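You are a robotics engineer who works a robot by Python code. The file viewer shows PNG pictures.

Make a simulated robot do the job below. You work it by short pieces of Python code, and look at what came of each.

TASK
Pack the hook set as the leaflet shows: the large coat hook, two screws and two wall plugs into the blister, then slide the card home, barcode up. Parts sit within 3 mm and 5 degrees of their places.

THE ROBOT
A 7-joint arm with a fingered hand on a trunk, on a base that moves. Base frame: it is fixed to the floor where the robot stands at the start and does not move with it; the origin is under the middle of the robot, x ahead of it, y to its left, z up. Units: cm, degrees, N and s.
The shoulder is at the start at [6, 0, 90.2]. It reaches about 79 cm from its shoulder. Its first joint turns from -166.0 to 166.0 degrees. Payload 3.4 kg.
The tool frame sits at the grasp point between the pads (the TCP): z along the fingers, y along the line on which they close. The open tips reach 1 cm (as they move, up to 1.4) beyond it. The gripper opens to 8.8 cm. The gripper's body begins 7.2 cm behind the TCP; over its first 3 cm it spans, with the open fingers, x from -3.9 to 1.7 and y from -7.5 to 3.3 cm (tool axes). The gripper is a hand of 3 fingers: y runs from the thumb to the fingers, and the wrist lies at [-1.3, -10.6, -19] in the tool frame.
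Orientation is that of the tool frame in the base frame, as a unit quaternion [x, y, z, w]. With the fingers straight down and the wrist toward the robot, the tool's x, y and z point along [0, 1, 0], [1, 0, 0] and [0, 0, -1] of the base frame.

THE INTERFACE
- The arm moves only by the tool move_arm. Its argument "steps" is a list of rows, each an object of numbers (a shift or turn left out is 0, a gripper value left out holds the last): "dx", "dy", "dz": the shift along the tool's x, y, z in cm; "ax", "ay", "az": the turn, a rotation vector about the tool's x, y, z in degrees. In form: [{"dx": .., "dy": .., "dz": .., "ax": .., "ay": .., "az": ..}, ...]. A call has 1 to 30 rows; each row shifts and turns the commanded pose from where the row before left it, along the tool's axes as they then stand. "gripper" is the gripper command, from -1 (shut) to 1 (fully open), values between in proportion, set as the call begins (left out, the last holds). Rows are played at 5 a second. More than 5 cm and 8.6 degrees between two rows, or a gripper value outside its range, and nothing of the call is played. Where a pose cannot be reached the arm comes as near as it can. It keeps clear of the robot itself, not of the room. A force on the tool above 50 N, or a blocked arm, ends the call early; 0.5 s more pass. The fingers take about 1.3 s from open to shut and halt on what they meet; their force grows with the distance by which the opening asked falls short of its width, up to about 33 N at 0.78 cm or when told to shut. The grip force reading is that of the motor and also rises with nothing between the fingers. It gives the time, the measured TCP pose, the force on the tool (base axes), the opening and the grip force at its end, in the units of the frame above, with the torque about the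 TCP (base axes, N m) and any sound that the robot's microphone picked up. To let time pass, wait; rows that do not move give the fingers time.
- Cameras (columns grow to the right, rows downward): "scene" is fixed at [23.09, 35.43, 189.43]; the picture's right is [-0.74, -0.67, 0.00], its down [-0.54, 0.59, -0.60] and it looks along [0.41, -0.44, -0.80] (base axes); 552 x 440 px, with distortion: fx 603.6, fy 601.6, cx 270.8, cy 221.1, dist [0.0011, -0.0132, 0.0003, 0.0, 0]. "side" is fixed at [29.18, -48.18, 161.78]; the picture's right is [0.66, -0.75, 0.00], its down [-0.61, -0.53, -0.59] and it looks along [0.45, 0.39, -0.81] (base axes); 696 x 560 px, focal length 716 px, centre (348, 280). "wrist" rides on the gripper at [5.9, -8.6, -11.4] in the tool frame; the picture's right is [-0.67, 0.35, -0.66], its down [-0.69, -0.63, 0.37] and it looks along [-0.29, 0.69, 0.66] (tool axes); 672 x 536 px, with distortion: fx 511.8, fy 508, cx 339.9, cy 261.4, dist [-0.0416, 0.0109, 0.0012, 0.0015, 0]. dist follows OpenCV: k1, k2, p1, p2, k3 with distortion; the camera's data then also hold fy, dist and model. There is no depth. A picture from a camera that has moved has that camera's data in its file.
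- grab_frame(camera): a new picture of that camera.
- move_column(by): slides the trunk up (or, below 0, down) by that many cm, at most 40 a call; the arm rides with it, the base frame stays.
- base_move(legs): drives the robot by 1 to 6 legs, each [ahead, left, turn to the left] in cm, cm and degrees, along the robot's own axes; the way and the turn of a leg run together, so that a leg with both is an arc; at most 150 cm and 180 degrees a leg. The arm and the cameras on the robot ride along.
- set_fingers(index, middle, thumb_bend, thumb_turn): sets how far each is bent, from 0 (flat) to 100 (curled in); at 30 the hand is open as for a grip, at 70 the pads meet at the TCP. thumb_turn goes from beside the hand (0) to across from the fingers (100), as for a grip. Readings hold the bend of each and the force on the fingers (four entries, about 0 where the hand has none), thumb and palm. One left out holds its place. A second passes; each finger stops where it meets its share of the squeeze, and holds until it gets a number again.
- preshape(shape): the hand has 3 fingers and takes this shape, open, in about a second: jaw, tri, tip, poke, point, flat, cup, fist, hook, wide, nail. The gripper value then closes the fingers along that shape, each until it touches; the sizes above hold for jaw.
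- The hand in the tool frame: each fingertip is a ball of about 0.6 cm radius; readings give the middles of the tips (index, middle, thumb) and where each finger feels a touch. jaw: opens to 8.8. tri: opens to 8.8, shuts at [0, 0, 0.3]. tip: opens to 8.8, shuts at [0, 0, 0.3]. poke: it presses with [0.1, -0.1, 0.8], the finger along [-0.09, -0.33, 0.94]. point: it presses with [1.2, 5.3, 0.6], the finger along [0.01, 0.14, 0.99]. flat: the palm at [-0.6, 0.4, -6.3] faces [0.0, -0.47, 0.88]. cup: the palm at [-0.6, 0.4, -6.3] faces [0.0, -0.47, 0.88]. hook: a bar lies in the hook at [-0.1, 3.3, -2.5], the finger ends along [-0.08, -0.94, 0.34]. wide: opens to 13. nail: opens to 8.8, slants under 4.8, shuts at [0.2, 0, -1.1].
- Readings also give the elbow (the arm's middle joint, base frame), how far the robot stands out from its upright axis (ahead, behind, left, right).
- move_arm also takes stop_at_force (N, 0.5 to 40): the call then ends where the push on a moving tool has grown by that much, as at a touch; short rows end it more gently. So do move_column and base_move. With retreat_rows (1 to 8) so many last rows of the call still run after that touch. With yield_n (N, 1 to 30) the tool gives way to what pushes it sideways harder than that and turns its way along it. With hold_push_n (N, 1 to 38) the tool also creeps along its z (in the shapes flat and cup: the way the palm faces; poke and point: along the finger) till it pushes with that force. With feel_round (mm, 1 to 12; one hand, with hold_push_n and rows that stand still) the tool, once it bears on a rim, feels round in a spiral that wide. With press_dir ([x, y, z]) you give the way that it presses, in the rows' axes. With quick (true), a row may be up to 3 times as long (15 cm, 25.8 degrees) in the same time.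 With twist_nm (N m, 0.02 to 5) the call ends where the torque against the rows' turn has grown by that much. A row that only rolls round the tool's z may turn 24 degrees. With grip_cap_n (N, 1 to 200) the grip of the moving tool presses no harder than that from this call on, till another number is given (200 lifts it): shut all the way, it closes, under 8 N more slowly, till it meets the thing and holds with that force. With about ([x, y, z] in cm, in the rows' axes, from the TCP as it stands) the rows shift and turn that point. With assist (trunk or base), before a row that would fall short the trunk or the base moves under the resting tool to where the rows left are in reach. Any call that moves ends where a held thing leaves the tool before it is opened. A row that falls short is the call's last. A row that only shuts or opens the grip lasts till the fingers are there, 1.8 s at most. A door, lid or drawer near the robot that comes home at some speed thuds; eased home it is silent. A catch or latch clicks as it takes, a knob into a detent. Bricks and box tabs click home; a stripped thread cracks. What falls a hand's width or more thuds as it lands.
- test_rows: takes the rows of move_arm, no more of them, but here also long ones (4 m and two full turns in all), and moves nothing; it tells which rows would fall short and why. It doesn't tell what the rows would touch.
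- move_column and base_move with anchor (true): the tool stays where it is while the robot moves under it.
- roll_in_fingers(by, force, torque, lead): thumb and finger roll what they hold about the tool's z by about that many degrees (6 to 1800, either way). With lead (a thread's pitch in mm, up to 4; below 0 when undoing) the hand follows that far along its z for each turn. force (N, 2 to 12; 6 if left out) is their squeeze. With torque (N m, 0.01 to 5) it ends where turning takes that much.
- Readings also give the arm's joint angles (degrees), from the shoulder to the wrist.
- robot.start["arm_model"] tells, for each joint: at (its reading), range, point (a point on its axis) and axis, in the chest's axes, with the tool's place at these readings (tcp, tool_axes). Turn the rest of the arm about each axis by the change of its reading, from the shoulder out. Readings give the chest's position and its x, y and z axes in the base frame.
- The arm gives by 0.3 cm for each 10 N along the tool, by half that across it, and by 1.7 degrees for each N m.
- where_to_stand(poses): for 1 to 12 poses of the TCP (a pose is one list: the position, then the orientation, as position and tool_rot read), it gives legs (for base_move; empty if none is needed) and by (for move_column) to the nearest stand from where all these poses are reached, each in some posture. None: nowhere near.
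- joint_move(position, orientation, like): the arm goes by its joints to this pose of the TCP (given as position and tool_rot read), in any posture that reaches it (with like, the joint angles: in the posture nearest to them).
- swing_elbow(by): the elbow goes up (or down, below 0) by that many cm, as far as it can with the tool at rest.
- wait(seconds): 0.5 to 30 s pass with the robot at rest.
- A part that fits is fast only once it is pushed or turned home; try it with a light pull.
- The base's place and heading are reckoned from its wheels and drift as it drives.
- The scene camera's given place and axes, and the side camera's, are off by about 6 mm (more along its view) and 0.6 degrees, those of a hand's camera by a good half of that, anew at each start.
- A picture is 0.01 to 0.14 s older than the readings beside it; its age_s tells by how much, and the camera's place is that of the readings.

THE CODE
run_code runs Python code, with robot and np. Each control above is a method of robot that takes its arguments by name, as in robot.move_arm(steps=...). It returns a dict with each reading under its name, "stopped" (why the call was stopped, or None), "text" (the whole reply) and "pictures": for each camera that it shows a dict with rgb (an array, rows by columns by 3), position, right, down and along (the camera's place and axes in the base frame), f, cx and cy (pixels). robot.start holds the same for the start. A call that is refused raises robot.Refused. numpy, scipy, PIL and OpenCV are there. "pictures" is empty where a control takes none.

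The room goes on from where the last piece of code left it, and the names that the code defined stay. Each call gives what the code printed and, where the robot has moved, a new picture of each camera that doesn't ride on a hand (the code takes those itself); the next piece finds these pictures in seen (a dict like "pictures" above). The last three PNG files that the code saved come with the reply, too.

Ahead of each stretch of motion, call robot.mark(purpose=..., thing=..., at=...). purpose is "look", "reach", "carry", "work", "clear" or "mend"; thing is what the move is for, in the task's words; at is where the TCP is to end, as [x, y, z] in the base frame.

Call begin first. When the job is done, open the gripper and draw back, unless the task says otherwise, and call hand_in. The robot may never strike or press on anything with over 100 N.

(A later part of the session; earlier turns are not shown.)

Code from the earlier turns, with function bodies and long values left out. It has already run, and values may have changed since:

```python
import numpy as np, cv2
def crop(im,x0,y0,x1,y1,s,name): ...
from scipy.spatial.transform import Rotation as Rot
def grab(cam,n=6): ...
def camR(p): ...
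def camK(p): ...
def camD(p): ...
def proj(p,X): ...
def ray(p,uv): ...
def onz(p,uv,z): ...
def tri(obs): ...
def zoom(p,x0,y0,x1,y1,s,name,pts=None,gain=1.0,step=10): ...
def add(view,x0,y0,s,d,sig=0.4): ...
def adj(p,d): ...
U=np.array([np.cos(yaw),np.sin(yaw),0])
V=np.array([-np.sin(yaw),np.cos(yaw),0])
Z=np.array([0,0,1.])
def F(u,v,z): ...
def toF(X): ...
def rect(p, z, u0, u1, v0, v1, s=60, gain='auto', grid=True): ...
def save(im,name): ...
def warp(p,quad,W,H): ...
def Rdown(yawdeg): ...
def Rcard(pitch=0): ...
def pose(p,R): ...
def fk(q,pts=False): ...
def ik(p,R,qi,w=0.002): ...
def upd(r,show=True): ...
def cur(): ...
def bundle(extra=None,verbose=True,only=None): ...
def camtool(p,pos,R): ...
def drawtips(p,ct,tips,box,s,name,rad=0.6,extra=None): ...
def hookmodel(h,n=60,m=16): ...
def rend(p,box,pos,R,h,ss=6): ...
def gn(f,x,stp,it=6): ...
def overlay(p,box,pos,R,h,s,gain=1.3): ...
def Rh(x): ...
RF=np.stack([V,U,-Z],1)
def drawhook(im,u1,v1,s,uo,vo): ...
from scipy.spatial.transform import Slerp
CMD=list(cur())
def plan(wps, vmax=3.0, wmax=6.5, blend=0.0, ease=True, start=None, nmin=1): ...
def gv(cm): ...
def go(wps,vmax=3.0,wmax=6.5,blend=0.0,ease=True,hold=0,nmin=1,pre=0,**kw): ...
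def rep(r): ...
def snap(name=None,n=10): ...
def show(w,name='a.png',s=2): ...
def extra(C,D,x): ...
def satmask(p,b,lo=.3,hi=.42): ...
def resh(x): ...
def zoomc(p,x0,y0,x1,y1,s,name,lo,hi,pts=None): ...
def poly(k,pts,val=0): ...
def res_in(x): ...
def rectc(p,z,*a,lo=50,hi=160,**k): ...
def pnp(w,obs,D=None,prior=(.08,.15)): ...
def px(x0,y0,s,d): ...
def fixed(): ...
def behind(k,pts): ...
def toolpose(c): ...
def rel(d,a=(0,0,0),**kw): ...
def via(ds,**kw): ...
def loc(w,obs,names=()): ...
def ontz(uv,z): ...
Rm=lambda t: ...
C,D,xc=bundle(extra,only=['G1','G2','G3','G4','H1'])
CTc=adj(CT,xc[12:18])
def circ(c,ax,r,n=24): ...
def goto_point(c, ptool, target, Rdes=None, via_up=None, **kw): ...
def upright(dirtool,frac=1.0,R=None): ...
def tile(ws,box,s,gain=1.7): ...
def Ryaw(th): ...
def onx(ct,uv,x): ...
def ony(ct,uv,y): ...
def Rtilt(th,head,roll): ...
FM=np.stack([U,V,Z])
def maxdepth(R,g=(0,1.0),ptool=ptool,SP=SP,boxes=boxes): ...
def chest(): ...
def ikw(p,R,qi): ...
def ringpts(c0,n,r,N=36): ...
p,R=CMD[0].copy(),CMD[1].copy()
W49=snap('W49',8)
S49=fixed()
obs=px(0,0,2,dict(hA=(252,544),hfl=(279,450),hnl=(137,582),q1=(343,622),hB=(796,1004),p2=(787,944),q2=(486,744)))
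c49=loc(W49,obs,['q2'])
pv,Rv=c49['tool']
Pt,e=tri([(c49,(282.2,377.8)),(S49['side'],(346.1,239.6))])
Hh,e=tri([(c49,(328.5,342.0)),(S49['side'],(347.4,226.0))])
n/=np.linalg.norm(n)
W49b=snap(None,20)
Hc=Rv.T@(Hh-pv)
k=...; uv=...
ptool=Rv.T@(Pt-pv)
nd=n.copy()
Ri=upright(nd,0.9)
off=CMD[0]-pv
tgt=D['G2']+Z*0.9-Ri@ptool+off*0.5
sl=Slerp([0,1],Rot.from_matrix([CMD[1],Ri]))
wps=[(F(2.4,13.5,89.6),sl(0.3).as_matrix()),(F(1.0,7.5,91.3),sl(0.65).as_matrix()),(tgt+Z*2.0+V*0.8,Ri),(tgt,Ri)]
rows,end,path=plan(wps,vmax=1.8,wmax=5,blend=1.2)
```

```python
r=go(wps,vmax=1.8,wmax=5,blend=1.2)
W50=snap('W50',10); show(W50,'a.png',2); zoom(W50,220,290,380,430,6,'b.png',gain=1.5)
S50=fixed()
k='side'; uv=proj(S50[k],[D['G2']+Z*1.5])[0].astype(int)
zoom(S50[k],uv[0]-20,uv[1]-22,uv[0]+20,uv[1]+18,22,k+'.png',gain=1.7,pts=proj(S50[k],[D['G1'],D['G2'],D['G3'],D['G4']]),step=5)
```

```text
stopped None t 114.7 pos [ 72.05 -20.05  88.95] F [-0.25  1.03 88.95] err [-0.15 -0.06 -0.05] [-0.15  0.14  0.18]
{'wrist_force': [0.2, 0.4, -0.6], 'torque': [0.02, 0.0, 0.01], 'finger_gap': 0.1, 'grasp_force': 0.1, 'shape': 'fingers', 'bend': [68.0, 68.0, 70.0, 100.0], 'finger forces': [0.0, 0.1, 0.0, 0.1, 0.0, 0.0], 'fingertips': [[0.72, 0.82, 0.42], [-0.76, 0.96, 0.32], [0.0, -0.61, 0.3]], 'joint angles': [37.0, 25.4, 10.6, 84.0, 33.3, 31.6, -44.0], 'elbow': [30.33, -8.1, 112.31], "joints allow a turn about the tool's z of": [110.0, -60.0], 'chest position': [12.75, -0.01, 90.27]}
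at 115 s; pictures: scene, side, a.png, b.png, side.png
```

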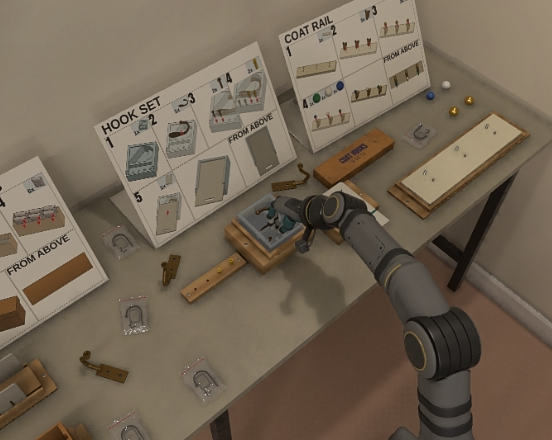

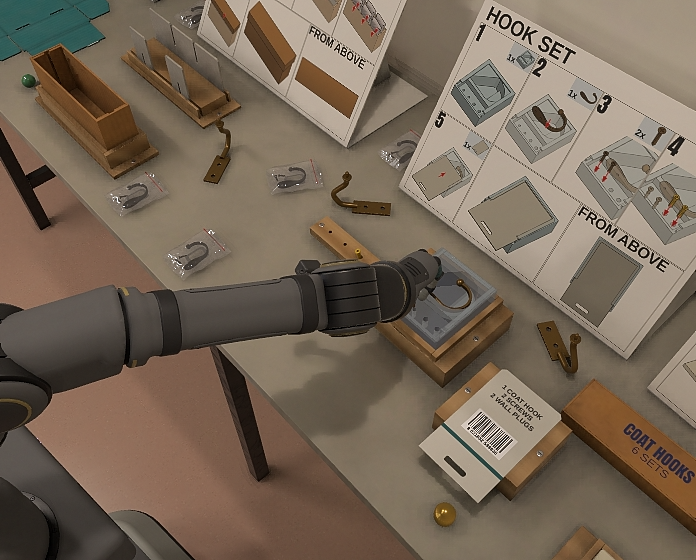

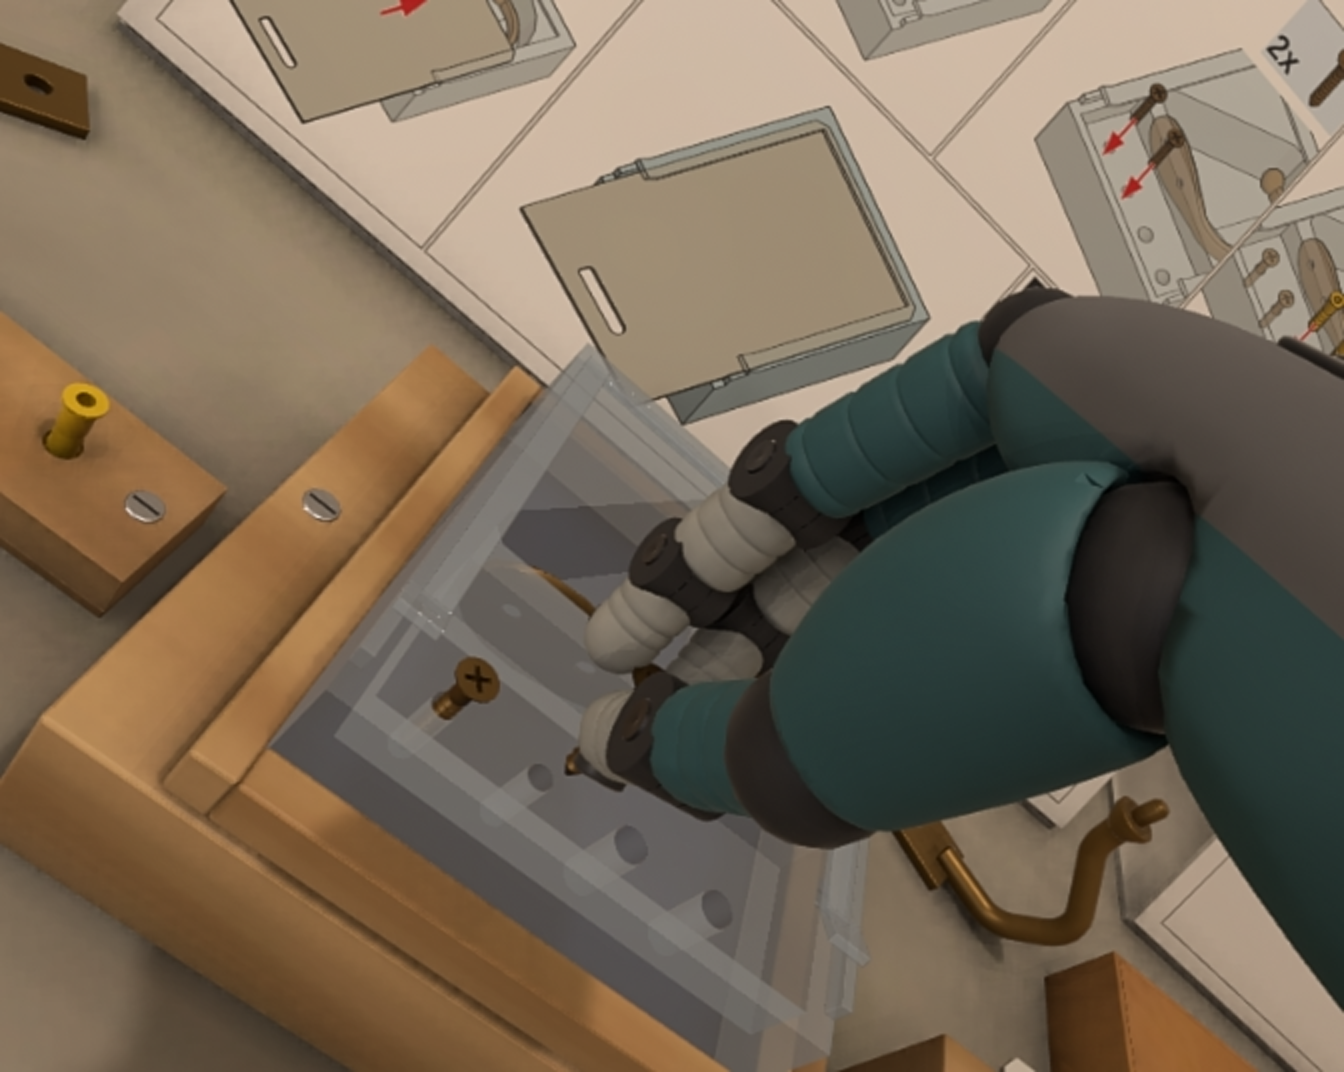

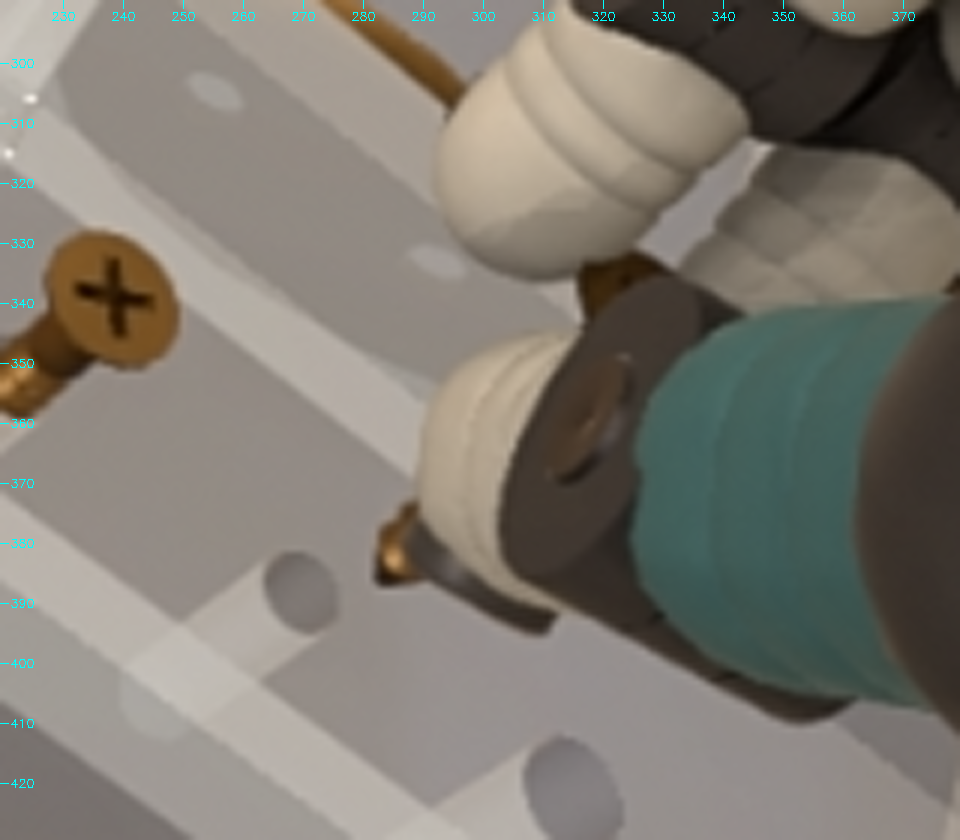

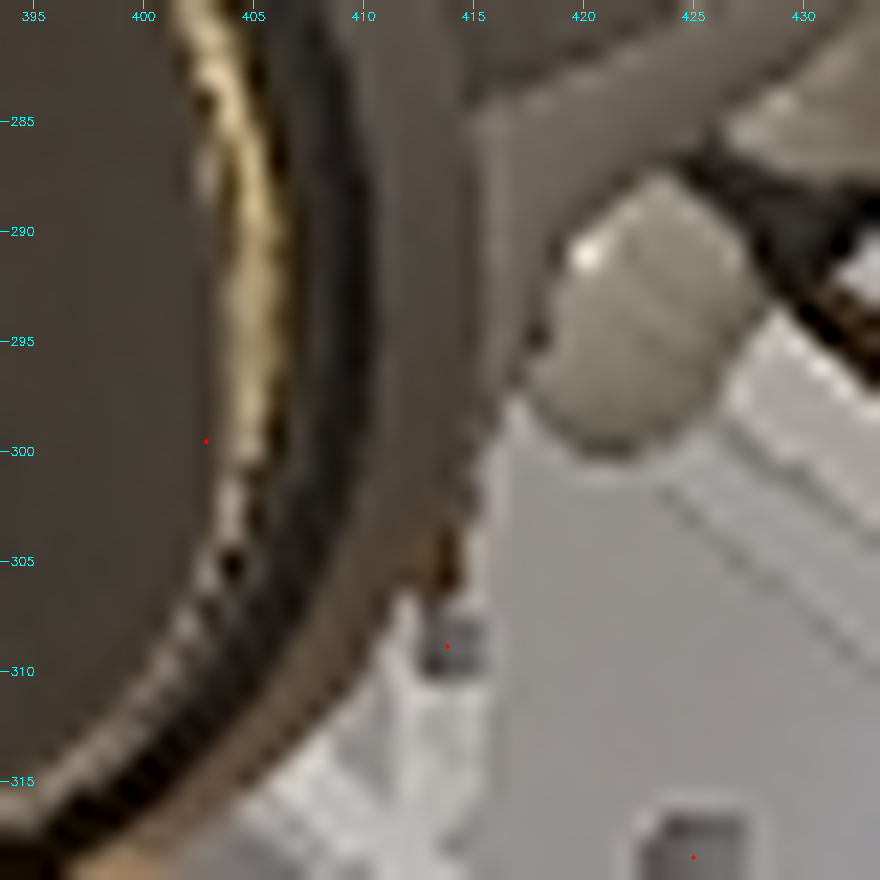

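```python
obs=px(0,0,2,dict(p2=(86,400),hB=(144,506),bL=(321,504),bfl=(432,346),bnl=(42,717),G3=(630,844),G4=(717,910)))
obs.update(px(220,290,6,dict(G2=(301,593))))
c50=loc(W50,obs,['G2']); pv,Rv=c50['tool']
uvp=px(220,290,6,dict(a=(378,582)))['a']; print(uvp)
Pt,e=tri([(c50,uvp),(S50['side'],(413.0,306.8))]); print('pt',toF(Pt).round(2),(Rv.T@(Pt-pv)).round(2),e)
uvh=(326.8,343.2)
for x in(-0.05,0.02,0.08):
    Hc=onx(CTc,uvh,x); d=ray(CTc,uvp); o_=CTc['position']-Hc; b=d@o_; s=-b+np.sqrt(b*b-(o_@o_-2.39**2)); P_=CTc['position']+d*s
    print(Hc.round(2),P_.round(2),'world',toF(pv+Rv@P_).round(2),'axis',(FM@Rv@(P_-Hc)/2.39).round(2))
print('G2',toF(D['G2']).round(2),'seen',toF(onz(c50,obs['G2'],85.88)).round(2))
k='scene'; uv=proj(S50[k],[D['G2']+Z*1.5])[0].astype(int)
zoom(S50[k],uv[0]-20,uv[1]-22,uv[0]+20,uv[1]+18,22,k+'.png',gain=1.7,pts=proj(S50[k],[D['G1'],D['G2'],D['G3'],D['G4'],Pt]),step=5)
```

```text
pnp [-0.01  0.02  0.09 -0.37 -0.11  0.05] [-0.1 -0.5  0.5  0.3  0.5  0.1 -0.  -0.2 -0.2  1.   0.   0.3 -0.2 -0.3
 -0.2 -0.7]
vision tool [-0.32  1.07 89.  ] [-11.19   5.67  -0.25] read [-0.25  1.03 88.95]
   G2 [-0.38 -0.31  3.1 ]
(282.5, 386.5)
pt [-0.34  0.92 86.71] [-0.37 -0.46  2.22] [array([ 0.3, -0.8]), array([-0.1,  0.2])]
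[-0.05  0.35  0.14] [-0.45 -0.4   2.38] world [-0.24  0.86 86.56] axis [-0.12 -0.07 -0.99]
[0.02 0.24 0.01] [-0.39 -0.47  2.25] world [-0.34  0.9  86.68] axis [-0.11 -0.08 -0.99]
[ 0.08  0.15 -0.11] [-0.34 -0.54  2.14] world [-0.43  0.94 86.78] axis [-0.1  -0.08 -0.99]
G2 [-2.000e-02  1.000e+00  8.588e+01] seen [-3.000e-02  9.800e-01  8.588e+01]
at 115 s; pictures: scene.png
```

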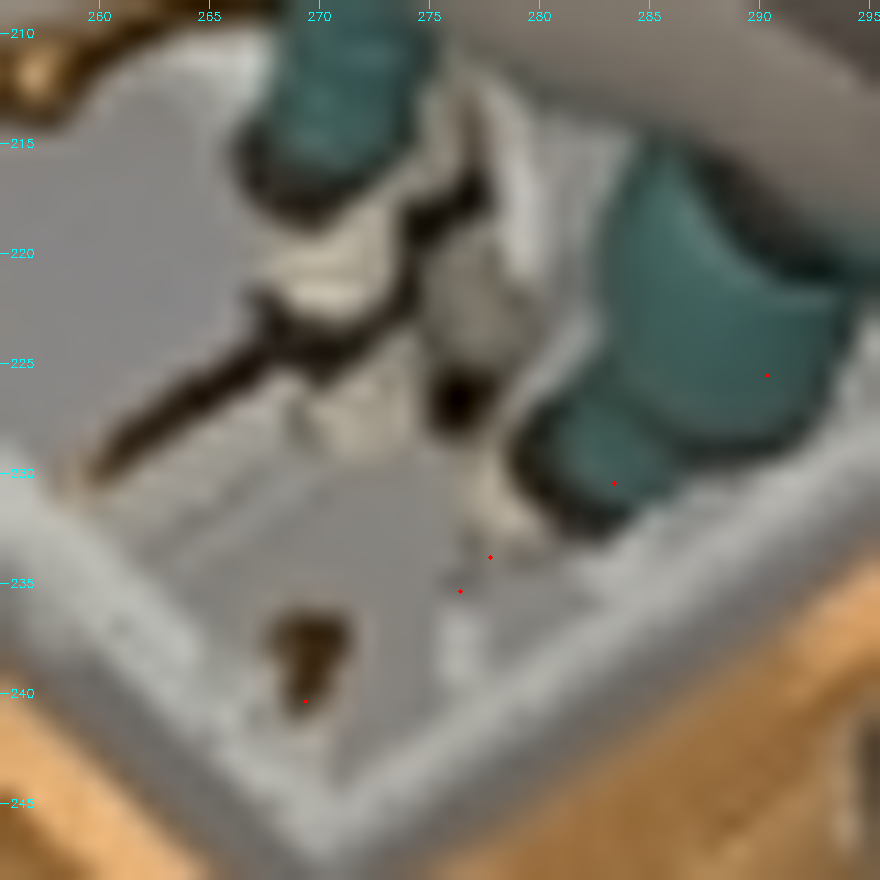

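```python
ptool=np.array([-0.38,-0.46,2.23])
G2=F(-0.03,0.99,85.88)
r=goto_point(c50,ptool,G2+Z*0.13+U*0.03+V*0.02,None,vmax=0.3,nmin=3)
W51=snap('W51',10); show(W51,'a.png',2); zoom(W51,250,350,330,420,12,'b.png',gain=1.5)
S51=fixed()
k='side'; uv=proj(S51[k],[D['G2']+Z*1.5])[0].astype(int)
zoom(S51[k],uv[0]-20,uv[1]-22,uv[0]+20,uv[1]+18,22,k+'.png',gain=1.7,pts=proj(S51[k],[D['G2'],D['G3'],D['G4']]),step=5)
```

```text
shift [0.02 0.19 0.75] turn [0. 0. 0.]
stopped None t 115.8 pos [ 72.59 -20.03  88.3 ] F [ 0.28  1.11 88.3 ] err [ 0.2  -0.04  0.04] [ 0.02  0.01 -0.16]
{'wrist_force': [0.0, 0.6, 0.3], 'torque': [-0.02, 0.01, 0.04], 'finger_gap': 0.1, 'grasp_force': 0.1, 'shape': 'fingers', 'bend': [68.0, 68.0, 70.0, 100.0], 'finger forces': [0.0, 0.0, 0.0, 0.0, 0.0, 0.0], 'fingertips': [[0.72, 0.82, 0.42], [-0.76, 0.96, 0.32], [0.0, -0.61, 0.3]], 'joint angles': [36.6, 26.8, 10.6, 83.2, 33.2, 30.8, -43.9], 'elbow': [31.12, -8.09, 111.97], "joints allow a turn about the tool's z of": [100.0, -60.0], 'chest position': [12.75, -0.01, 90.27]}
at 116 s; pictures: scene, side, a.png, b.png, side.png
```

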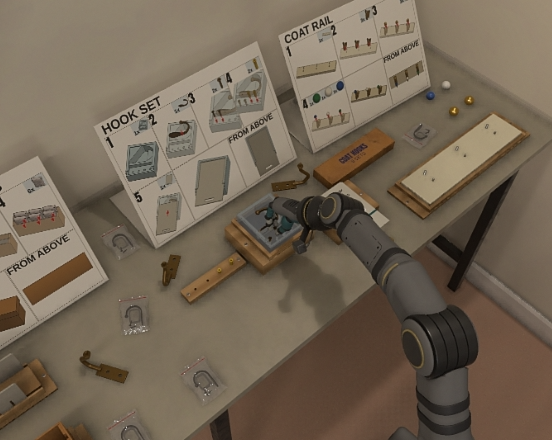

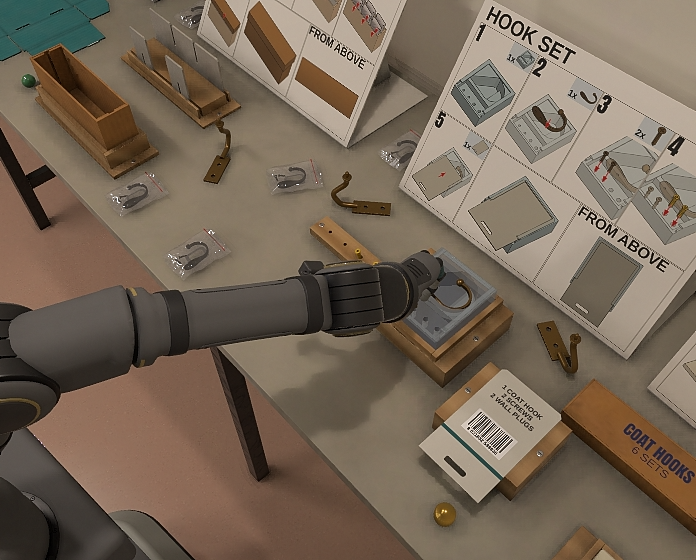

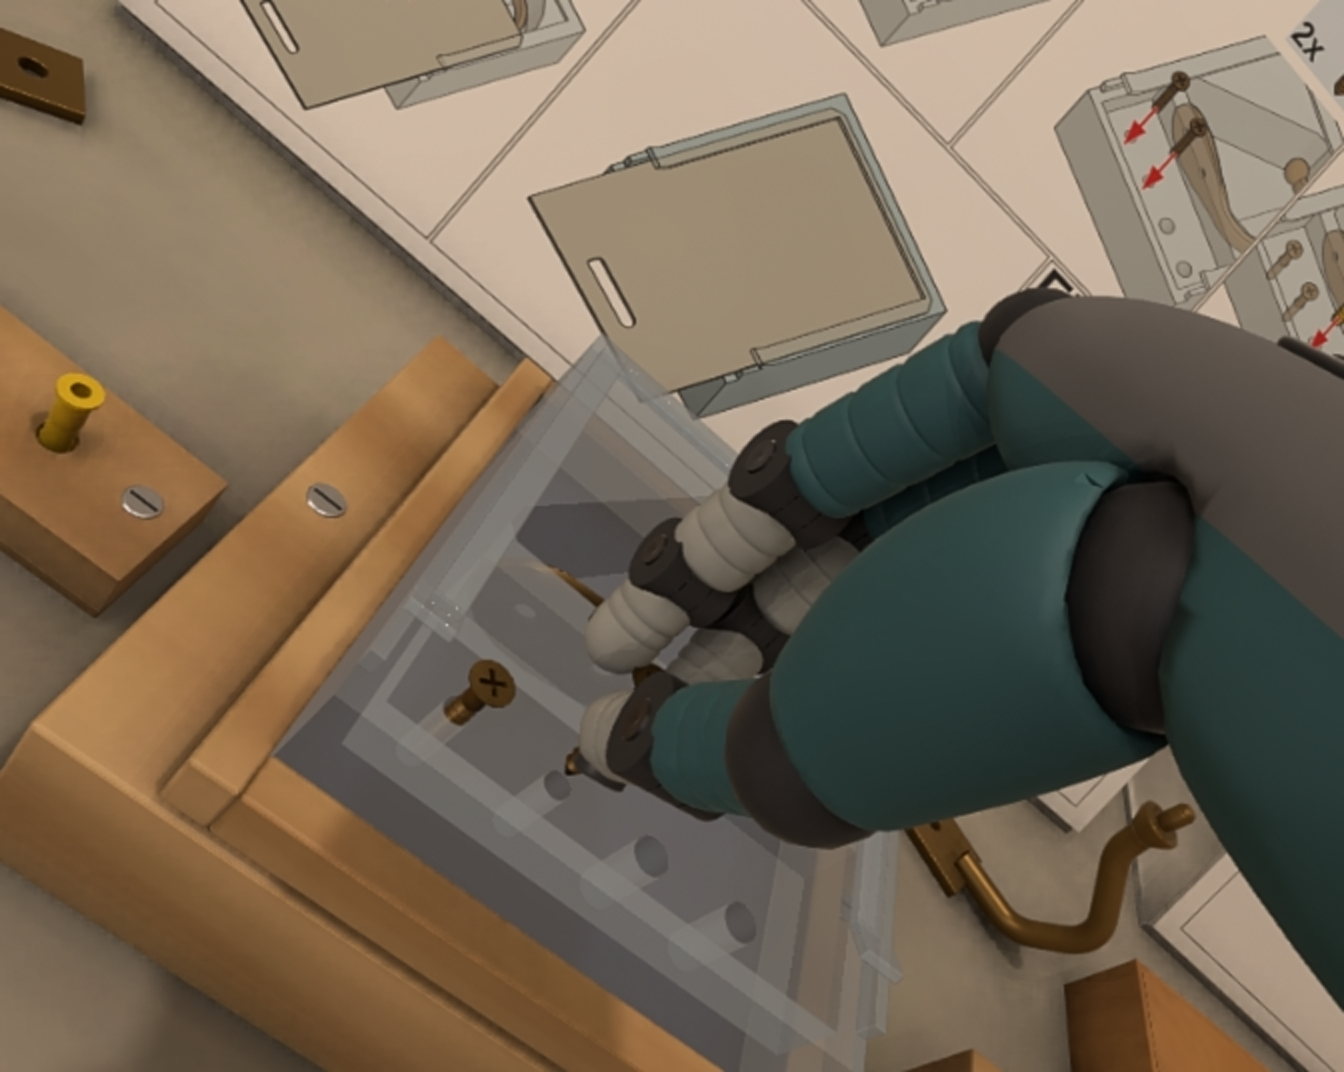

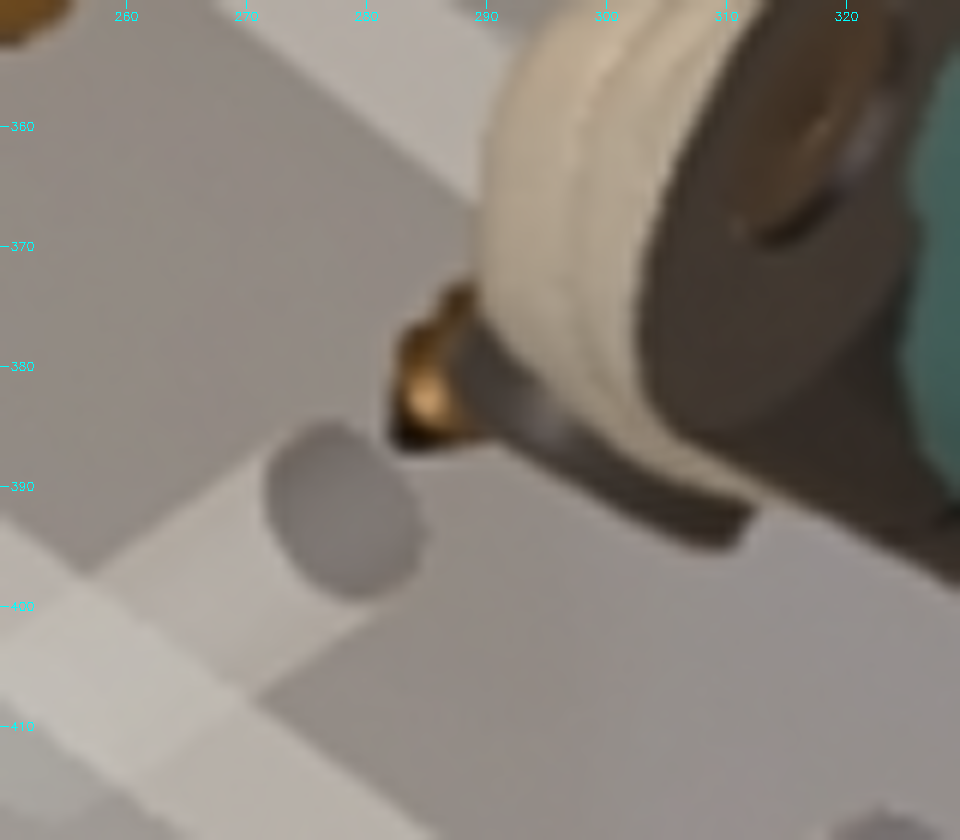

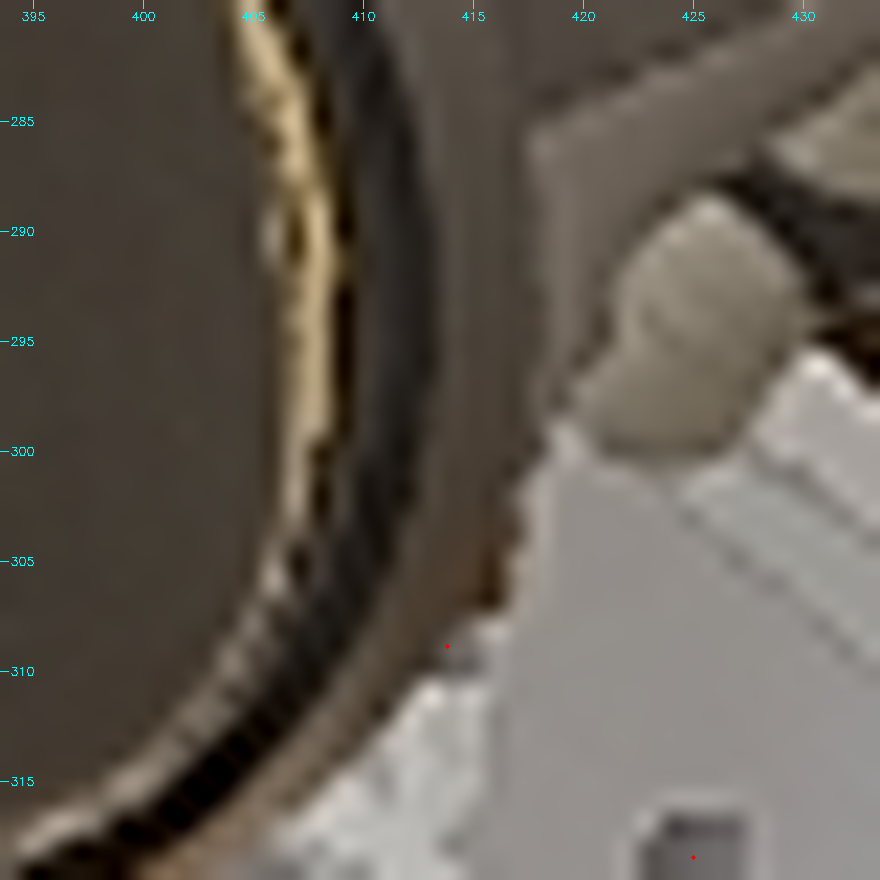

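```python
obs=px(0,0,2,dict(p2=(80,390),hB=(142,501),bL=(326,499),bfl=(442,336),bnl=(32,724),G3=(651,856),G4=(740,922)))
obs.update(px(250,350,12,dict(G2=(345,511))))
c51=loc(W51,obs,['G2']); pv,Rv=c51['tool']
print('pt',toF(pv+Rv@ptool).round(2),'hole',toF(onz(c51,obs['G2'],85.88)).round(2))
Pt,e=tri([(c51,uvp),(S51['side'],(415.2,308.0))]); print('tri',toF(Pt).round(2),(Rv.T@(Pt-pv)).round(2),e, proj(S51['side'],[pv+Rv@ptool]))
```

```text
pnp [-0.04  0.    0.06 -0.26 -0.04  0.03] [ 0.2 -0.5  0.3  0.3  0.5  0.1 -1.1 -0.3 -0.1  1.  -0.3 -0.3  0.2  0.4
 -0.5 -0.4]
vision tool [ 0.21  1.12 88.31] [-11.     5.64  -0.17] read [ 0.28  1.11 88.3 ]
   G2 [-0.36 -0.68  2.32]
pt [ 0.19  0.97 86.  ] hole [-2.000e-02  9.700e-01  8.588e+01]
tri [ 0.18  0.94 85.96] [-0.4  -0.47  2.27] [array([-0.1,  0.4]), array([ 0. , -0.1])] [[415.18452781 307.57105757]]
at 116 s; pictures: none, as the robot has not moved
```

```python
p,R=CMD[0].copy(),CMD[1].copy()
r=go([(p-U*0.12+V*0.02,R),(p-U*0.15+V*0.01-Z*0.45,R)],vmax=0.13,ease=False,stop_at_force=2.5)
W52=snap('W52',10); show(W52,'a.png',2); zoom(W52,250,320,350,420,10,'b.png',gain=1.5)
```

```text
stopped None t 117.2 pos [ 72.34 -20.01  87.8 ] F [3.00e-02 1.10e+00 8.78e+01] err [ 0.1  -0.05 -0.01] [ 0.02  0.01 -0.16]
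{'wrist_force': [0.0, 0.3, -0.7], 'torque': [-0.01, 0.01, 0.01], 'finger_gap': 0.1, 'grasp_force': 0.0, 'shape': 'fingers', 'bend': [68.0, 68.0, 70.0, 100.0], 'finger forces': [0.0, 0.0, 0.0, 0.0, 0.1, 0.1], 'fingertips': [[0.72, 0.82, 0.42], [-0.76, 0.96, 0.32], [0.0, -0.61, 0.3]], 'joint angles': [37.2, 26.7, 11.2, 84.4, 33.9, 30.0, -45.1], 'elbow': [30.69, -8.3, 112.21], "joints allow a turn about the tool's z of": [110.0, -60.0], 'chest position': [12.75, -0.0, 90.27]}
at 117 s; pictures: scene, side, a.png, b.png
```

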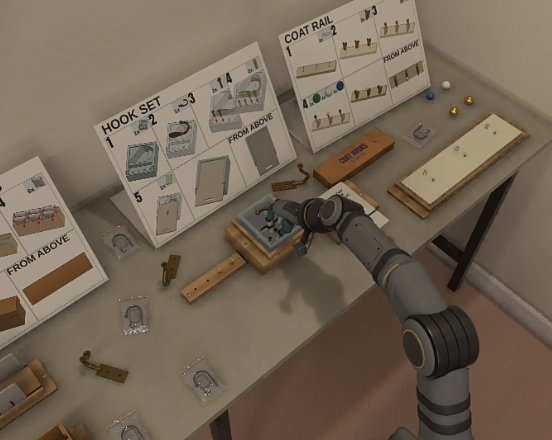

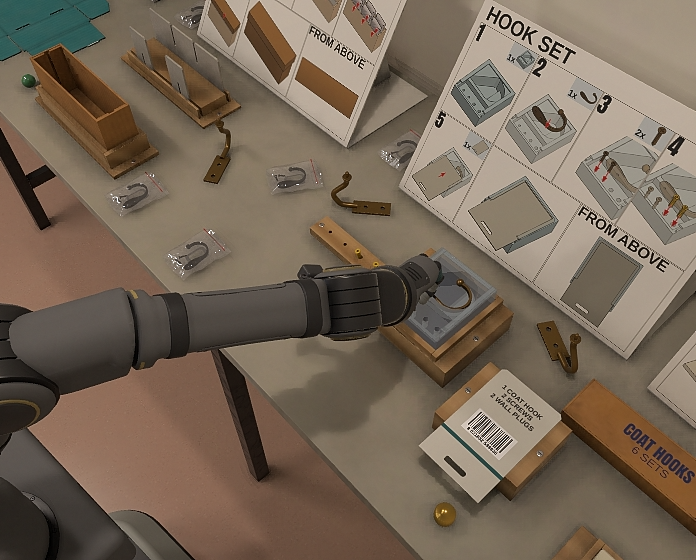

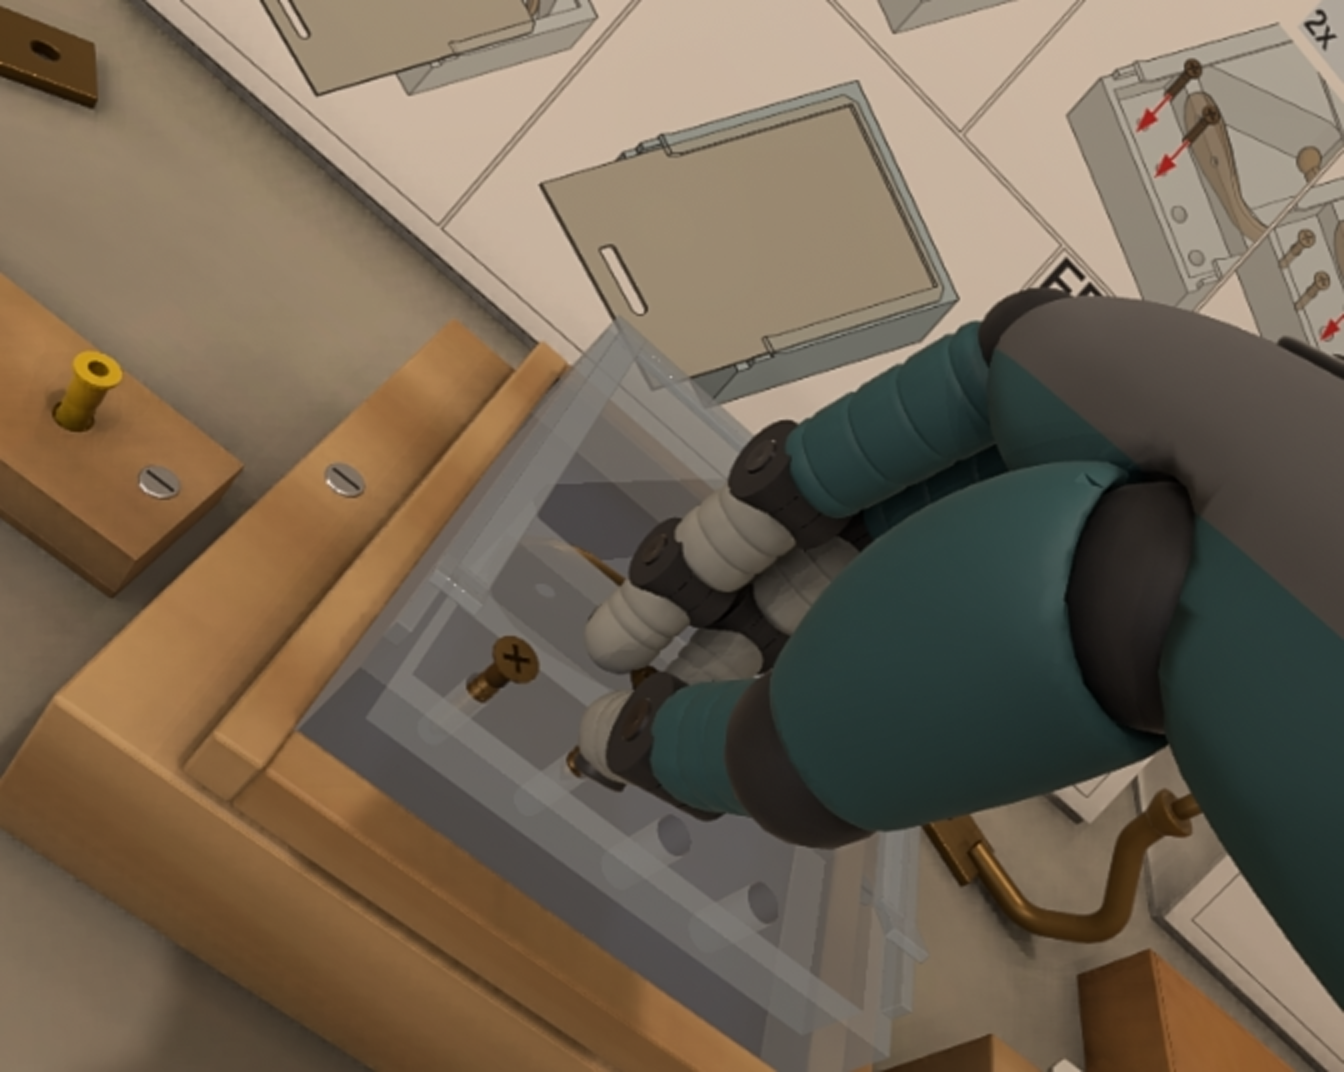

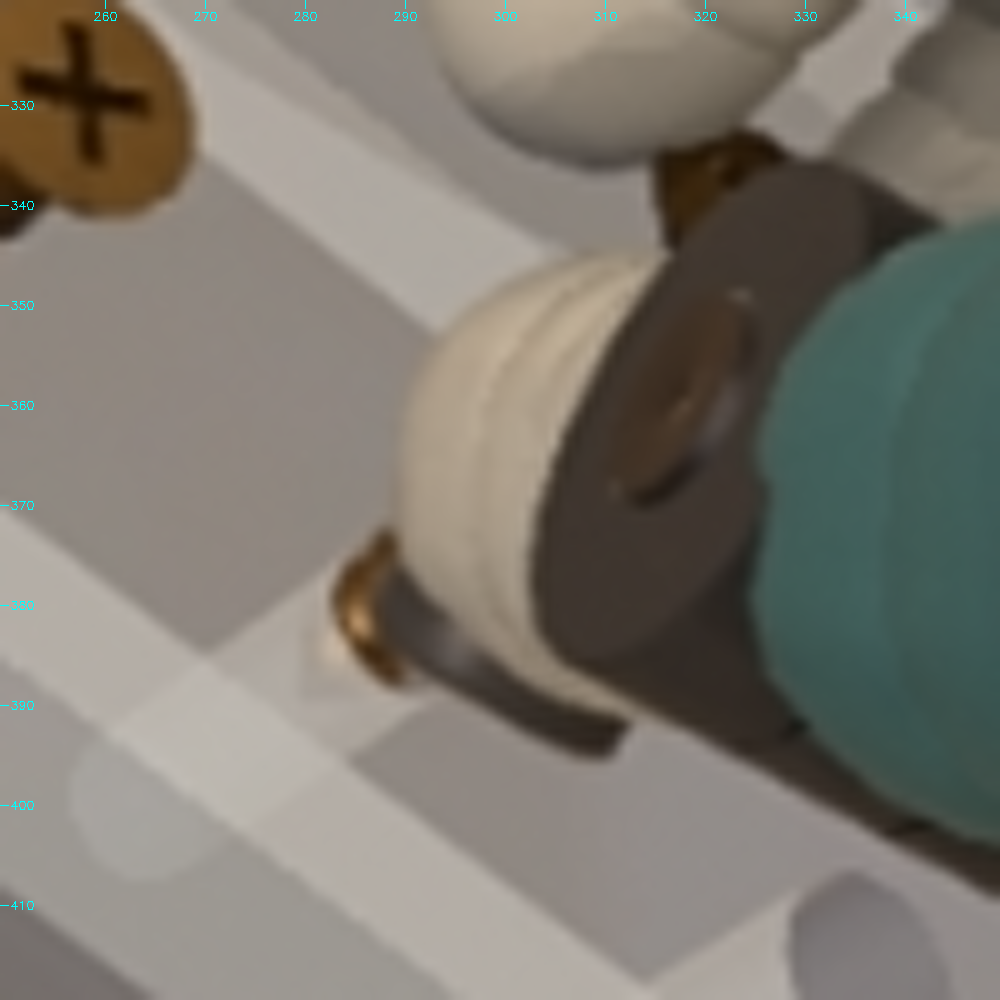

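```python
p,R=CMD[0].copy(),CMD[1].copy()
r=go([(p-U*0.03-V*0.08-Z*0.2,R)],vmax=0.13,ease=False,stop_at_force=2.5)
robot.mark(purpose='clear',thing='second screw',at=[float(x) for x in F(0,1,90.5).round(2)])
r=upd(robot.move_arm(steps=[{'dx':0}]*2,gripper=gv(0.75)),show=False); rep(r)
W53=snap('W53',10); show(W53,'a.png',2); zoom(W53,250,320,350,420,10,'b.png',gain=1.5)
S53=fixed()
k='scene'; uv=proj(S53[k],[D['G2']+Z*1.5])[0].astype(int)
zoom(S53[k],uv[0]-20,uv[1]-22,uv[0]+20,uv[1]+18,22,k+'.png',gain=1.7,pts=proj(S53[k],[D['G2'],D['G2']+Z*0.97]),step=5)
```

```text
stopped None t 118.2 pos [ 72.31 -19.93  87.59] F [-1.000e-02  1.180e+00  8.759e+01] err [ 0.11  0.11 -0.02] [ 0.02  0.01 -0.16]
{'wrist_force': [-0.2, 0.3, 0.5], 'torque': [0.04, 0.01, -0.04], 'finger_gap': 0.1, 'grasp_force': 0.0, 'shape': 'fingers', 'bend': [68.0, 68.0, 70.0, 100.0], 'finger forces': [0.1, 0.0, 0.1, 0.0, 0.0, 0.0], 'fingertips': [[0.72, 0.82, 0.42], [-0.76, 0.96, 0.32], [0.0, -0.61, 0.3]], 'joint angles': [37.2, 26.7, 11.3, 84.6, 34.0, 29.8, -45.3], 'elbow': [30.69, -8.3, 112.21], "joints allow a turn about the tool's z of": [110.0, -60.0], 'chest position': [12.75, -0.01, 90.27]}
stopped None t 118.9 pos [ 72.31 -19.93  87.58] F [-1.000e-02  1.180e+00  8.758e+01] err [ 0.11  0.11 -0.03] [ 0.02  0.01 -0.16]
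{'wrist_force': [0.5, 0.6, 0.3], 'mean force': [-0.15, 0.03, 0.02], 'torque': [0.02, 0.01, -0.03], 'finger_gap': 0.63, 'grasp_force': 0.2, 'shape': 'tri', 'bend': [66.0, 67.0, 68.0, 100.0], 'finger forces': [0.0, 0.0, 0.0, 0.1, 0.0, 0.0], 'fingertips': [[0.73, 1.05, 0.38], [-0.76, 0.96, 0.32], [-0.08, -1.02, 0.35]], 'joint angles': [37.2, 26.7, 11.3, 84.6, 34.0, 29.8, -45.2], 'elbow': [30.69, -8.3, 112.21], "joints allow a turn about the tool's z of": [110.0, -60.0], 'chest position': [12.75, -0.01, 90.27]}
at 119 s; pictures: scene, side, a.png, b.png, scene.png
```

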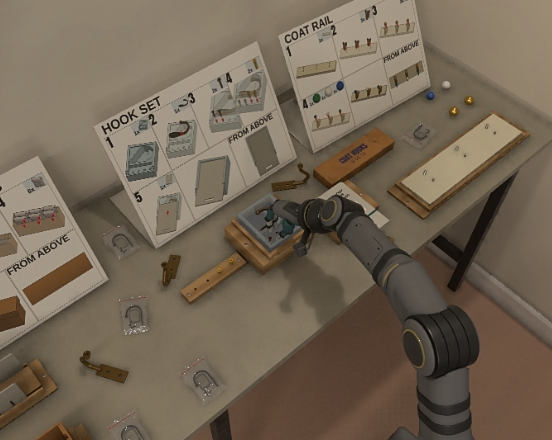

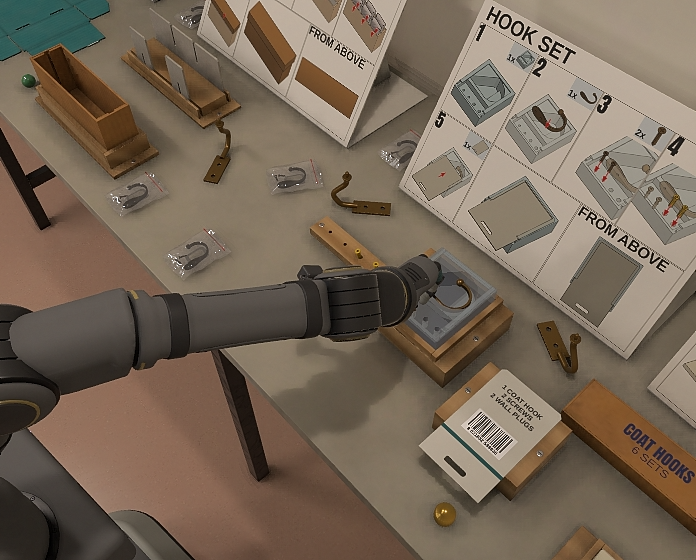

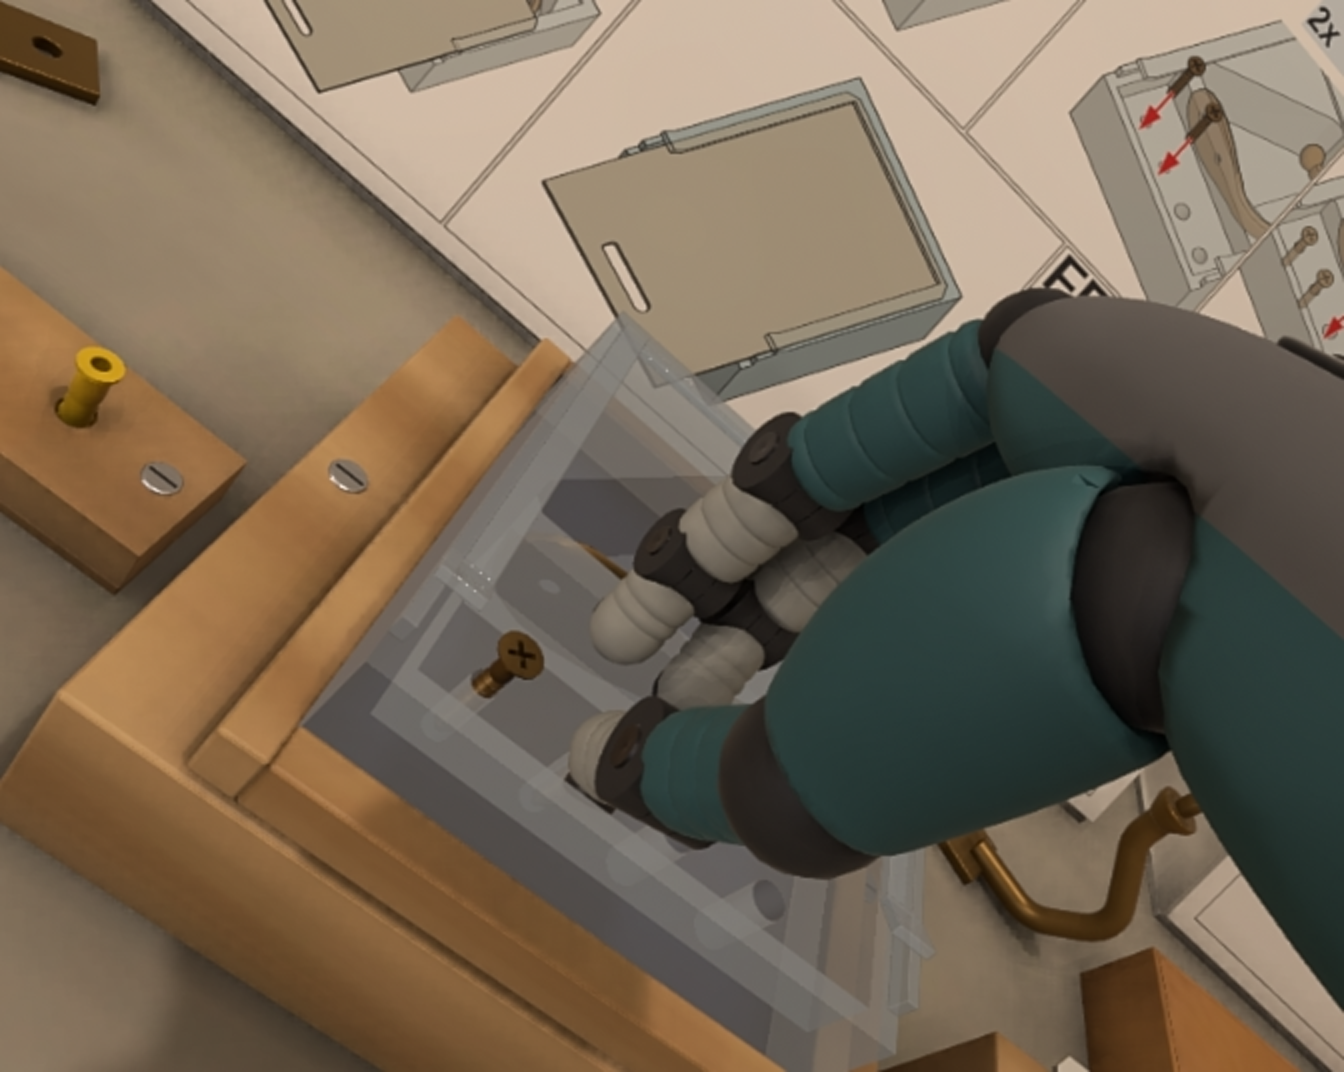

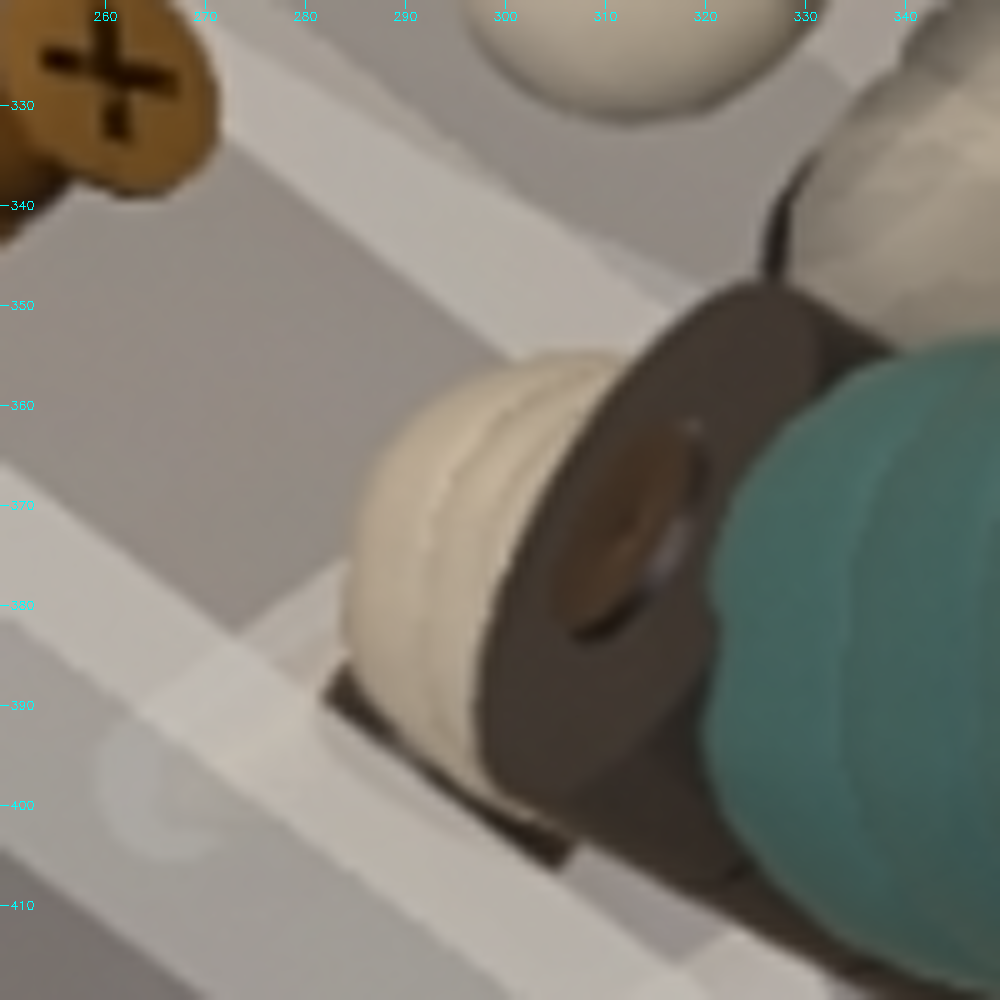

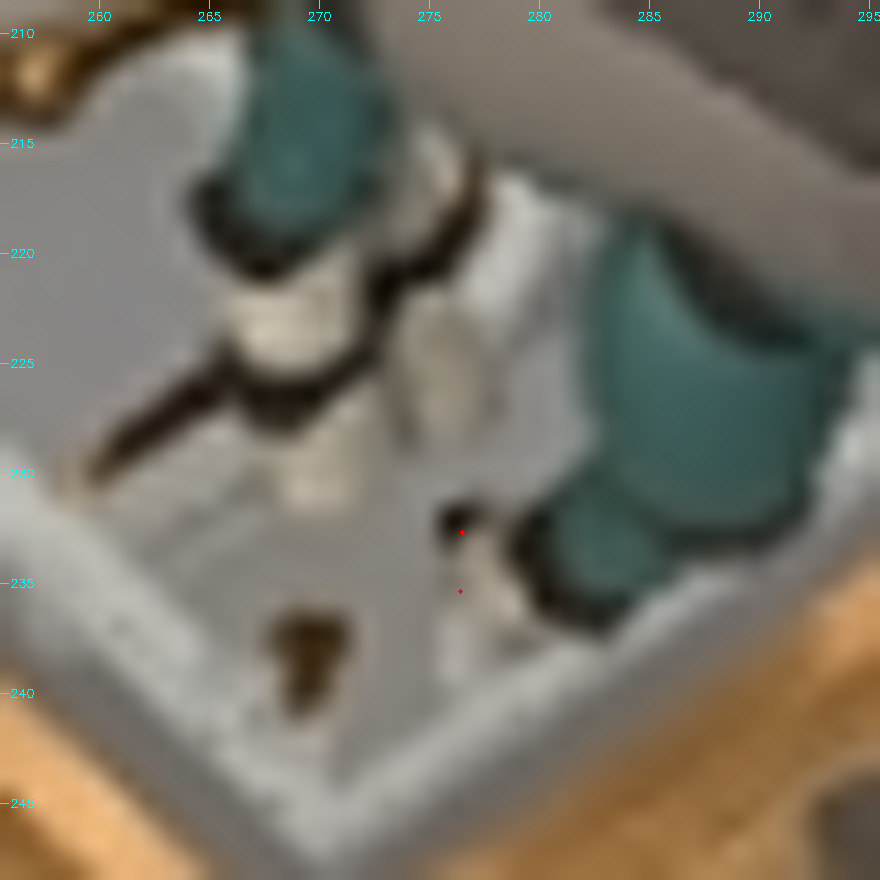

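```python
for w,c in((W50,c50),(W52,None)):
    pass
q=dict(c50); q['f32']=W50['f32']
zoomc(q,330,400,460,536,8,'a.png',55,150,pts=proj(c50,[F(-0.4,-3.9,87.65),F(0.2,-3.9,87.65),F(2,-3.9,87.65),F(-0.4,-4.7,87.65),F(-1.95,-4.7,87.15),F(-1.65,-4.0,87.15),F(-1.65,-4.0,85.88),F(-1.3,-4.45,87.45)]))
zoomc(q,140,260,270,400,8,'b.png',55,150,pts=proj(c50,[F(-0.4,3.9,87.65),F(0.2,3.9,87.65),F(2,3.9,87.65),F(-0.4,4.7,87.65),F(-1.95,4.7,87.15),F(-1.65,4.0,87.15),F(-1.65,4.0,85.88),F(-1.3,4.45,87.45)]))
zoom(W50,560,10,672,200,6,'c.png',gain=1.1)
```

```text
at 119 s; pictures: a.png, b.png, c.png
```

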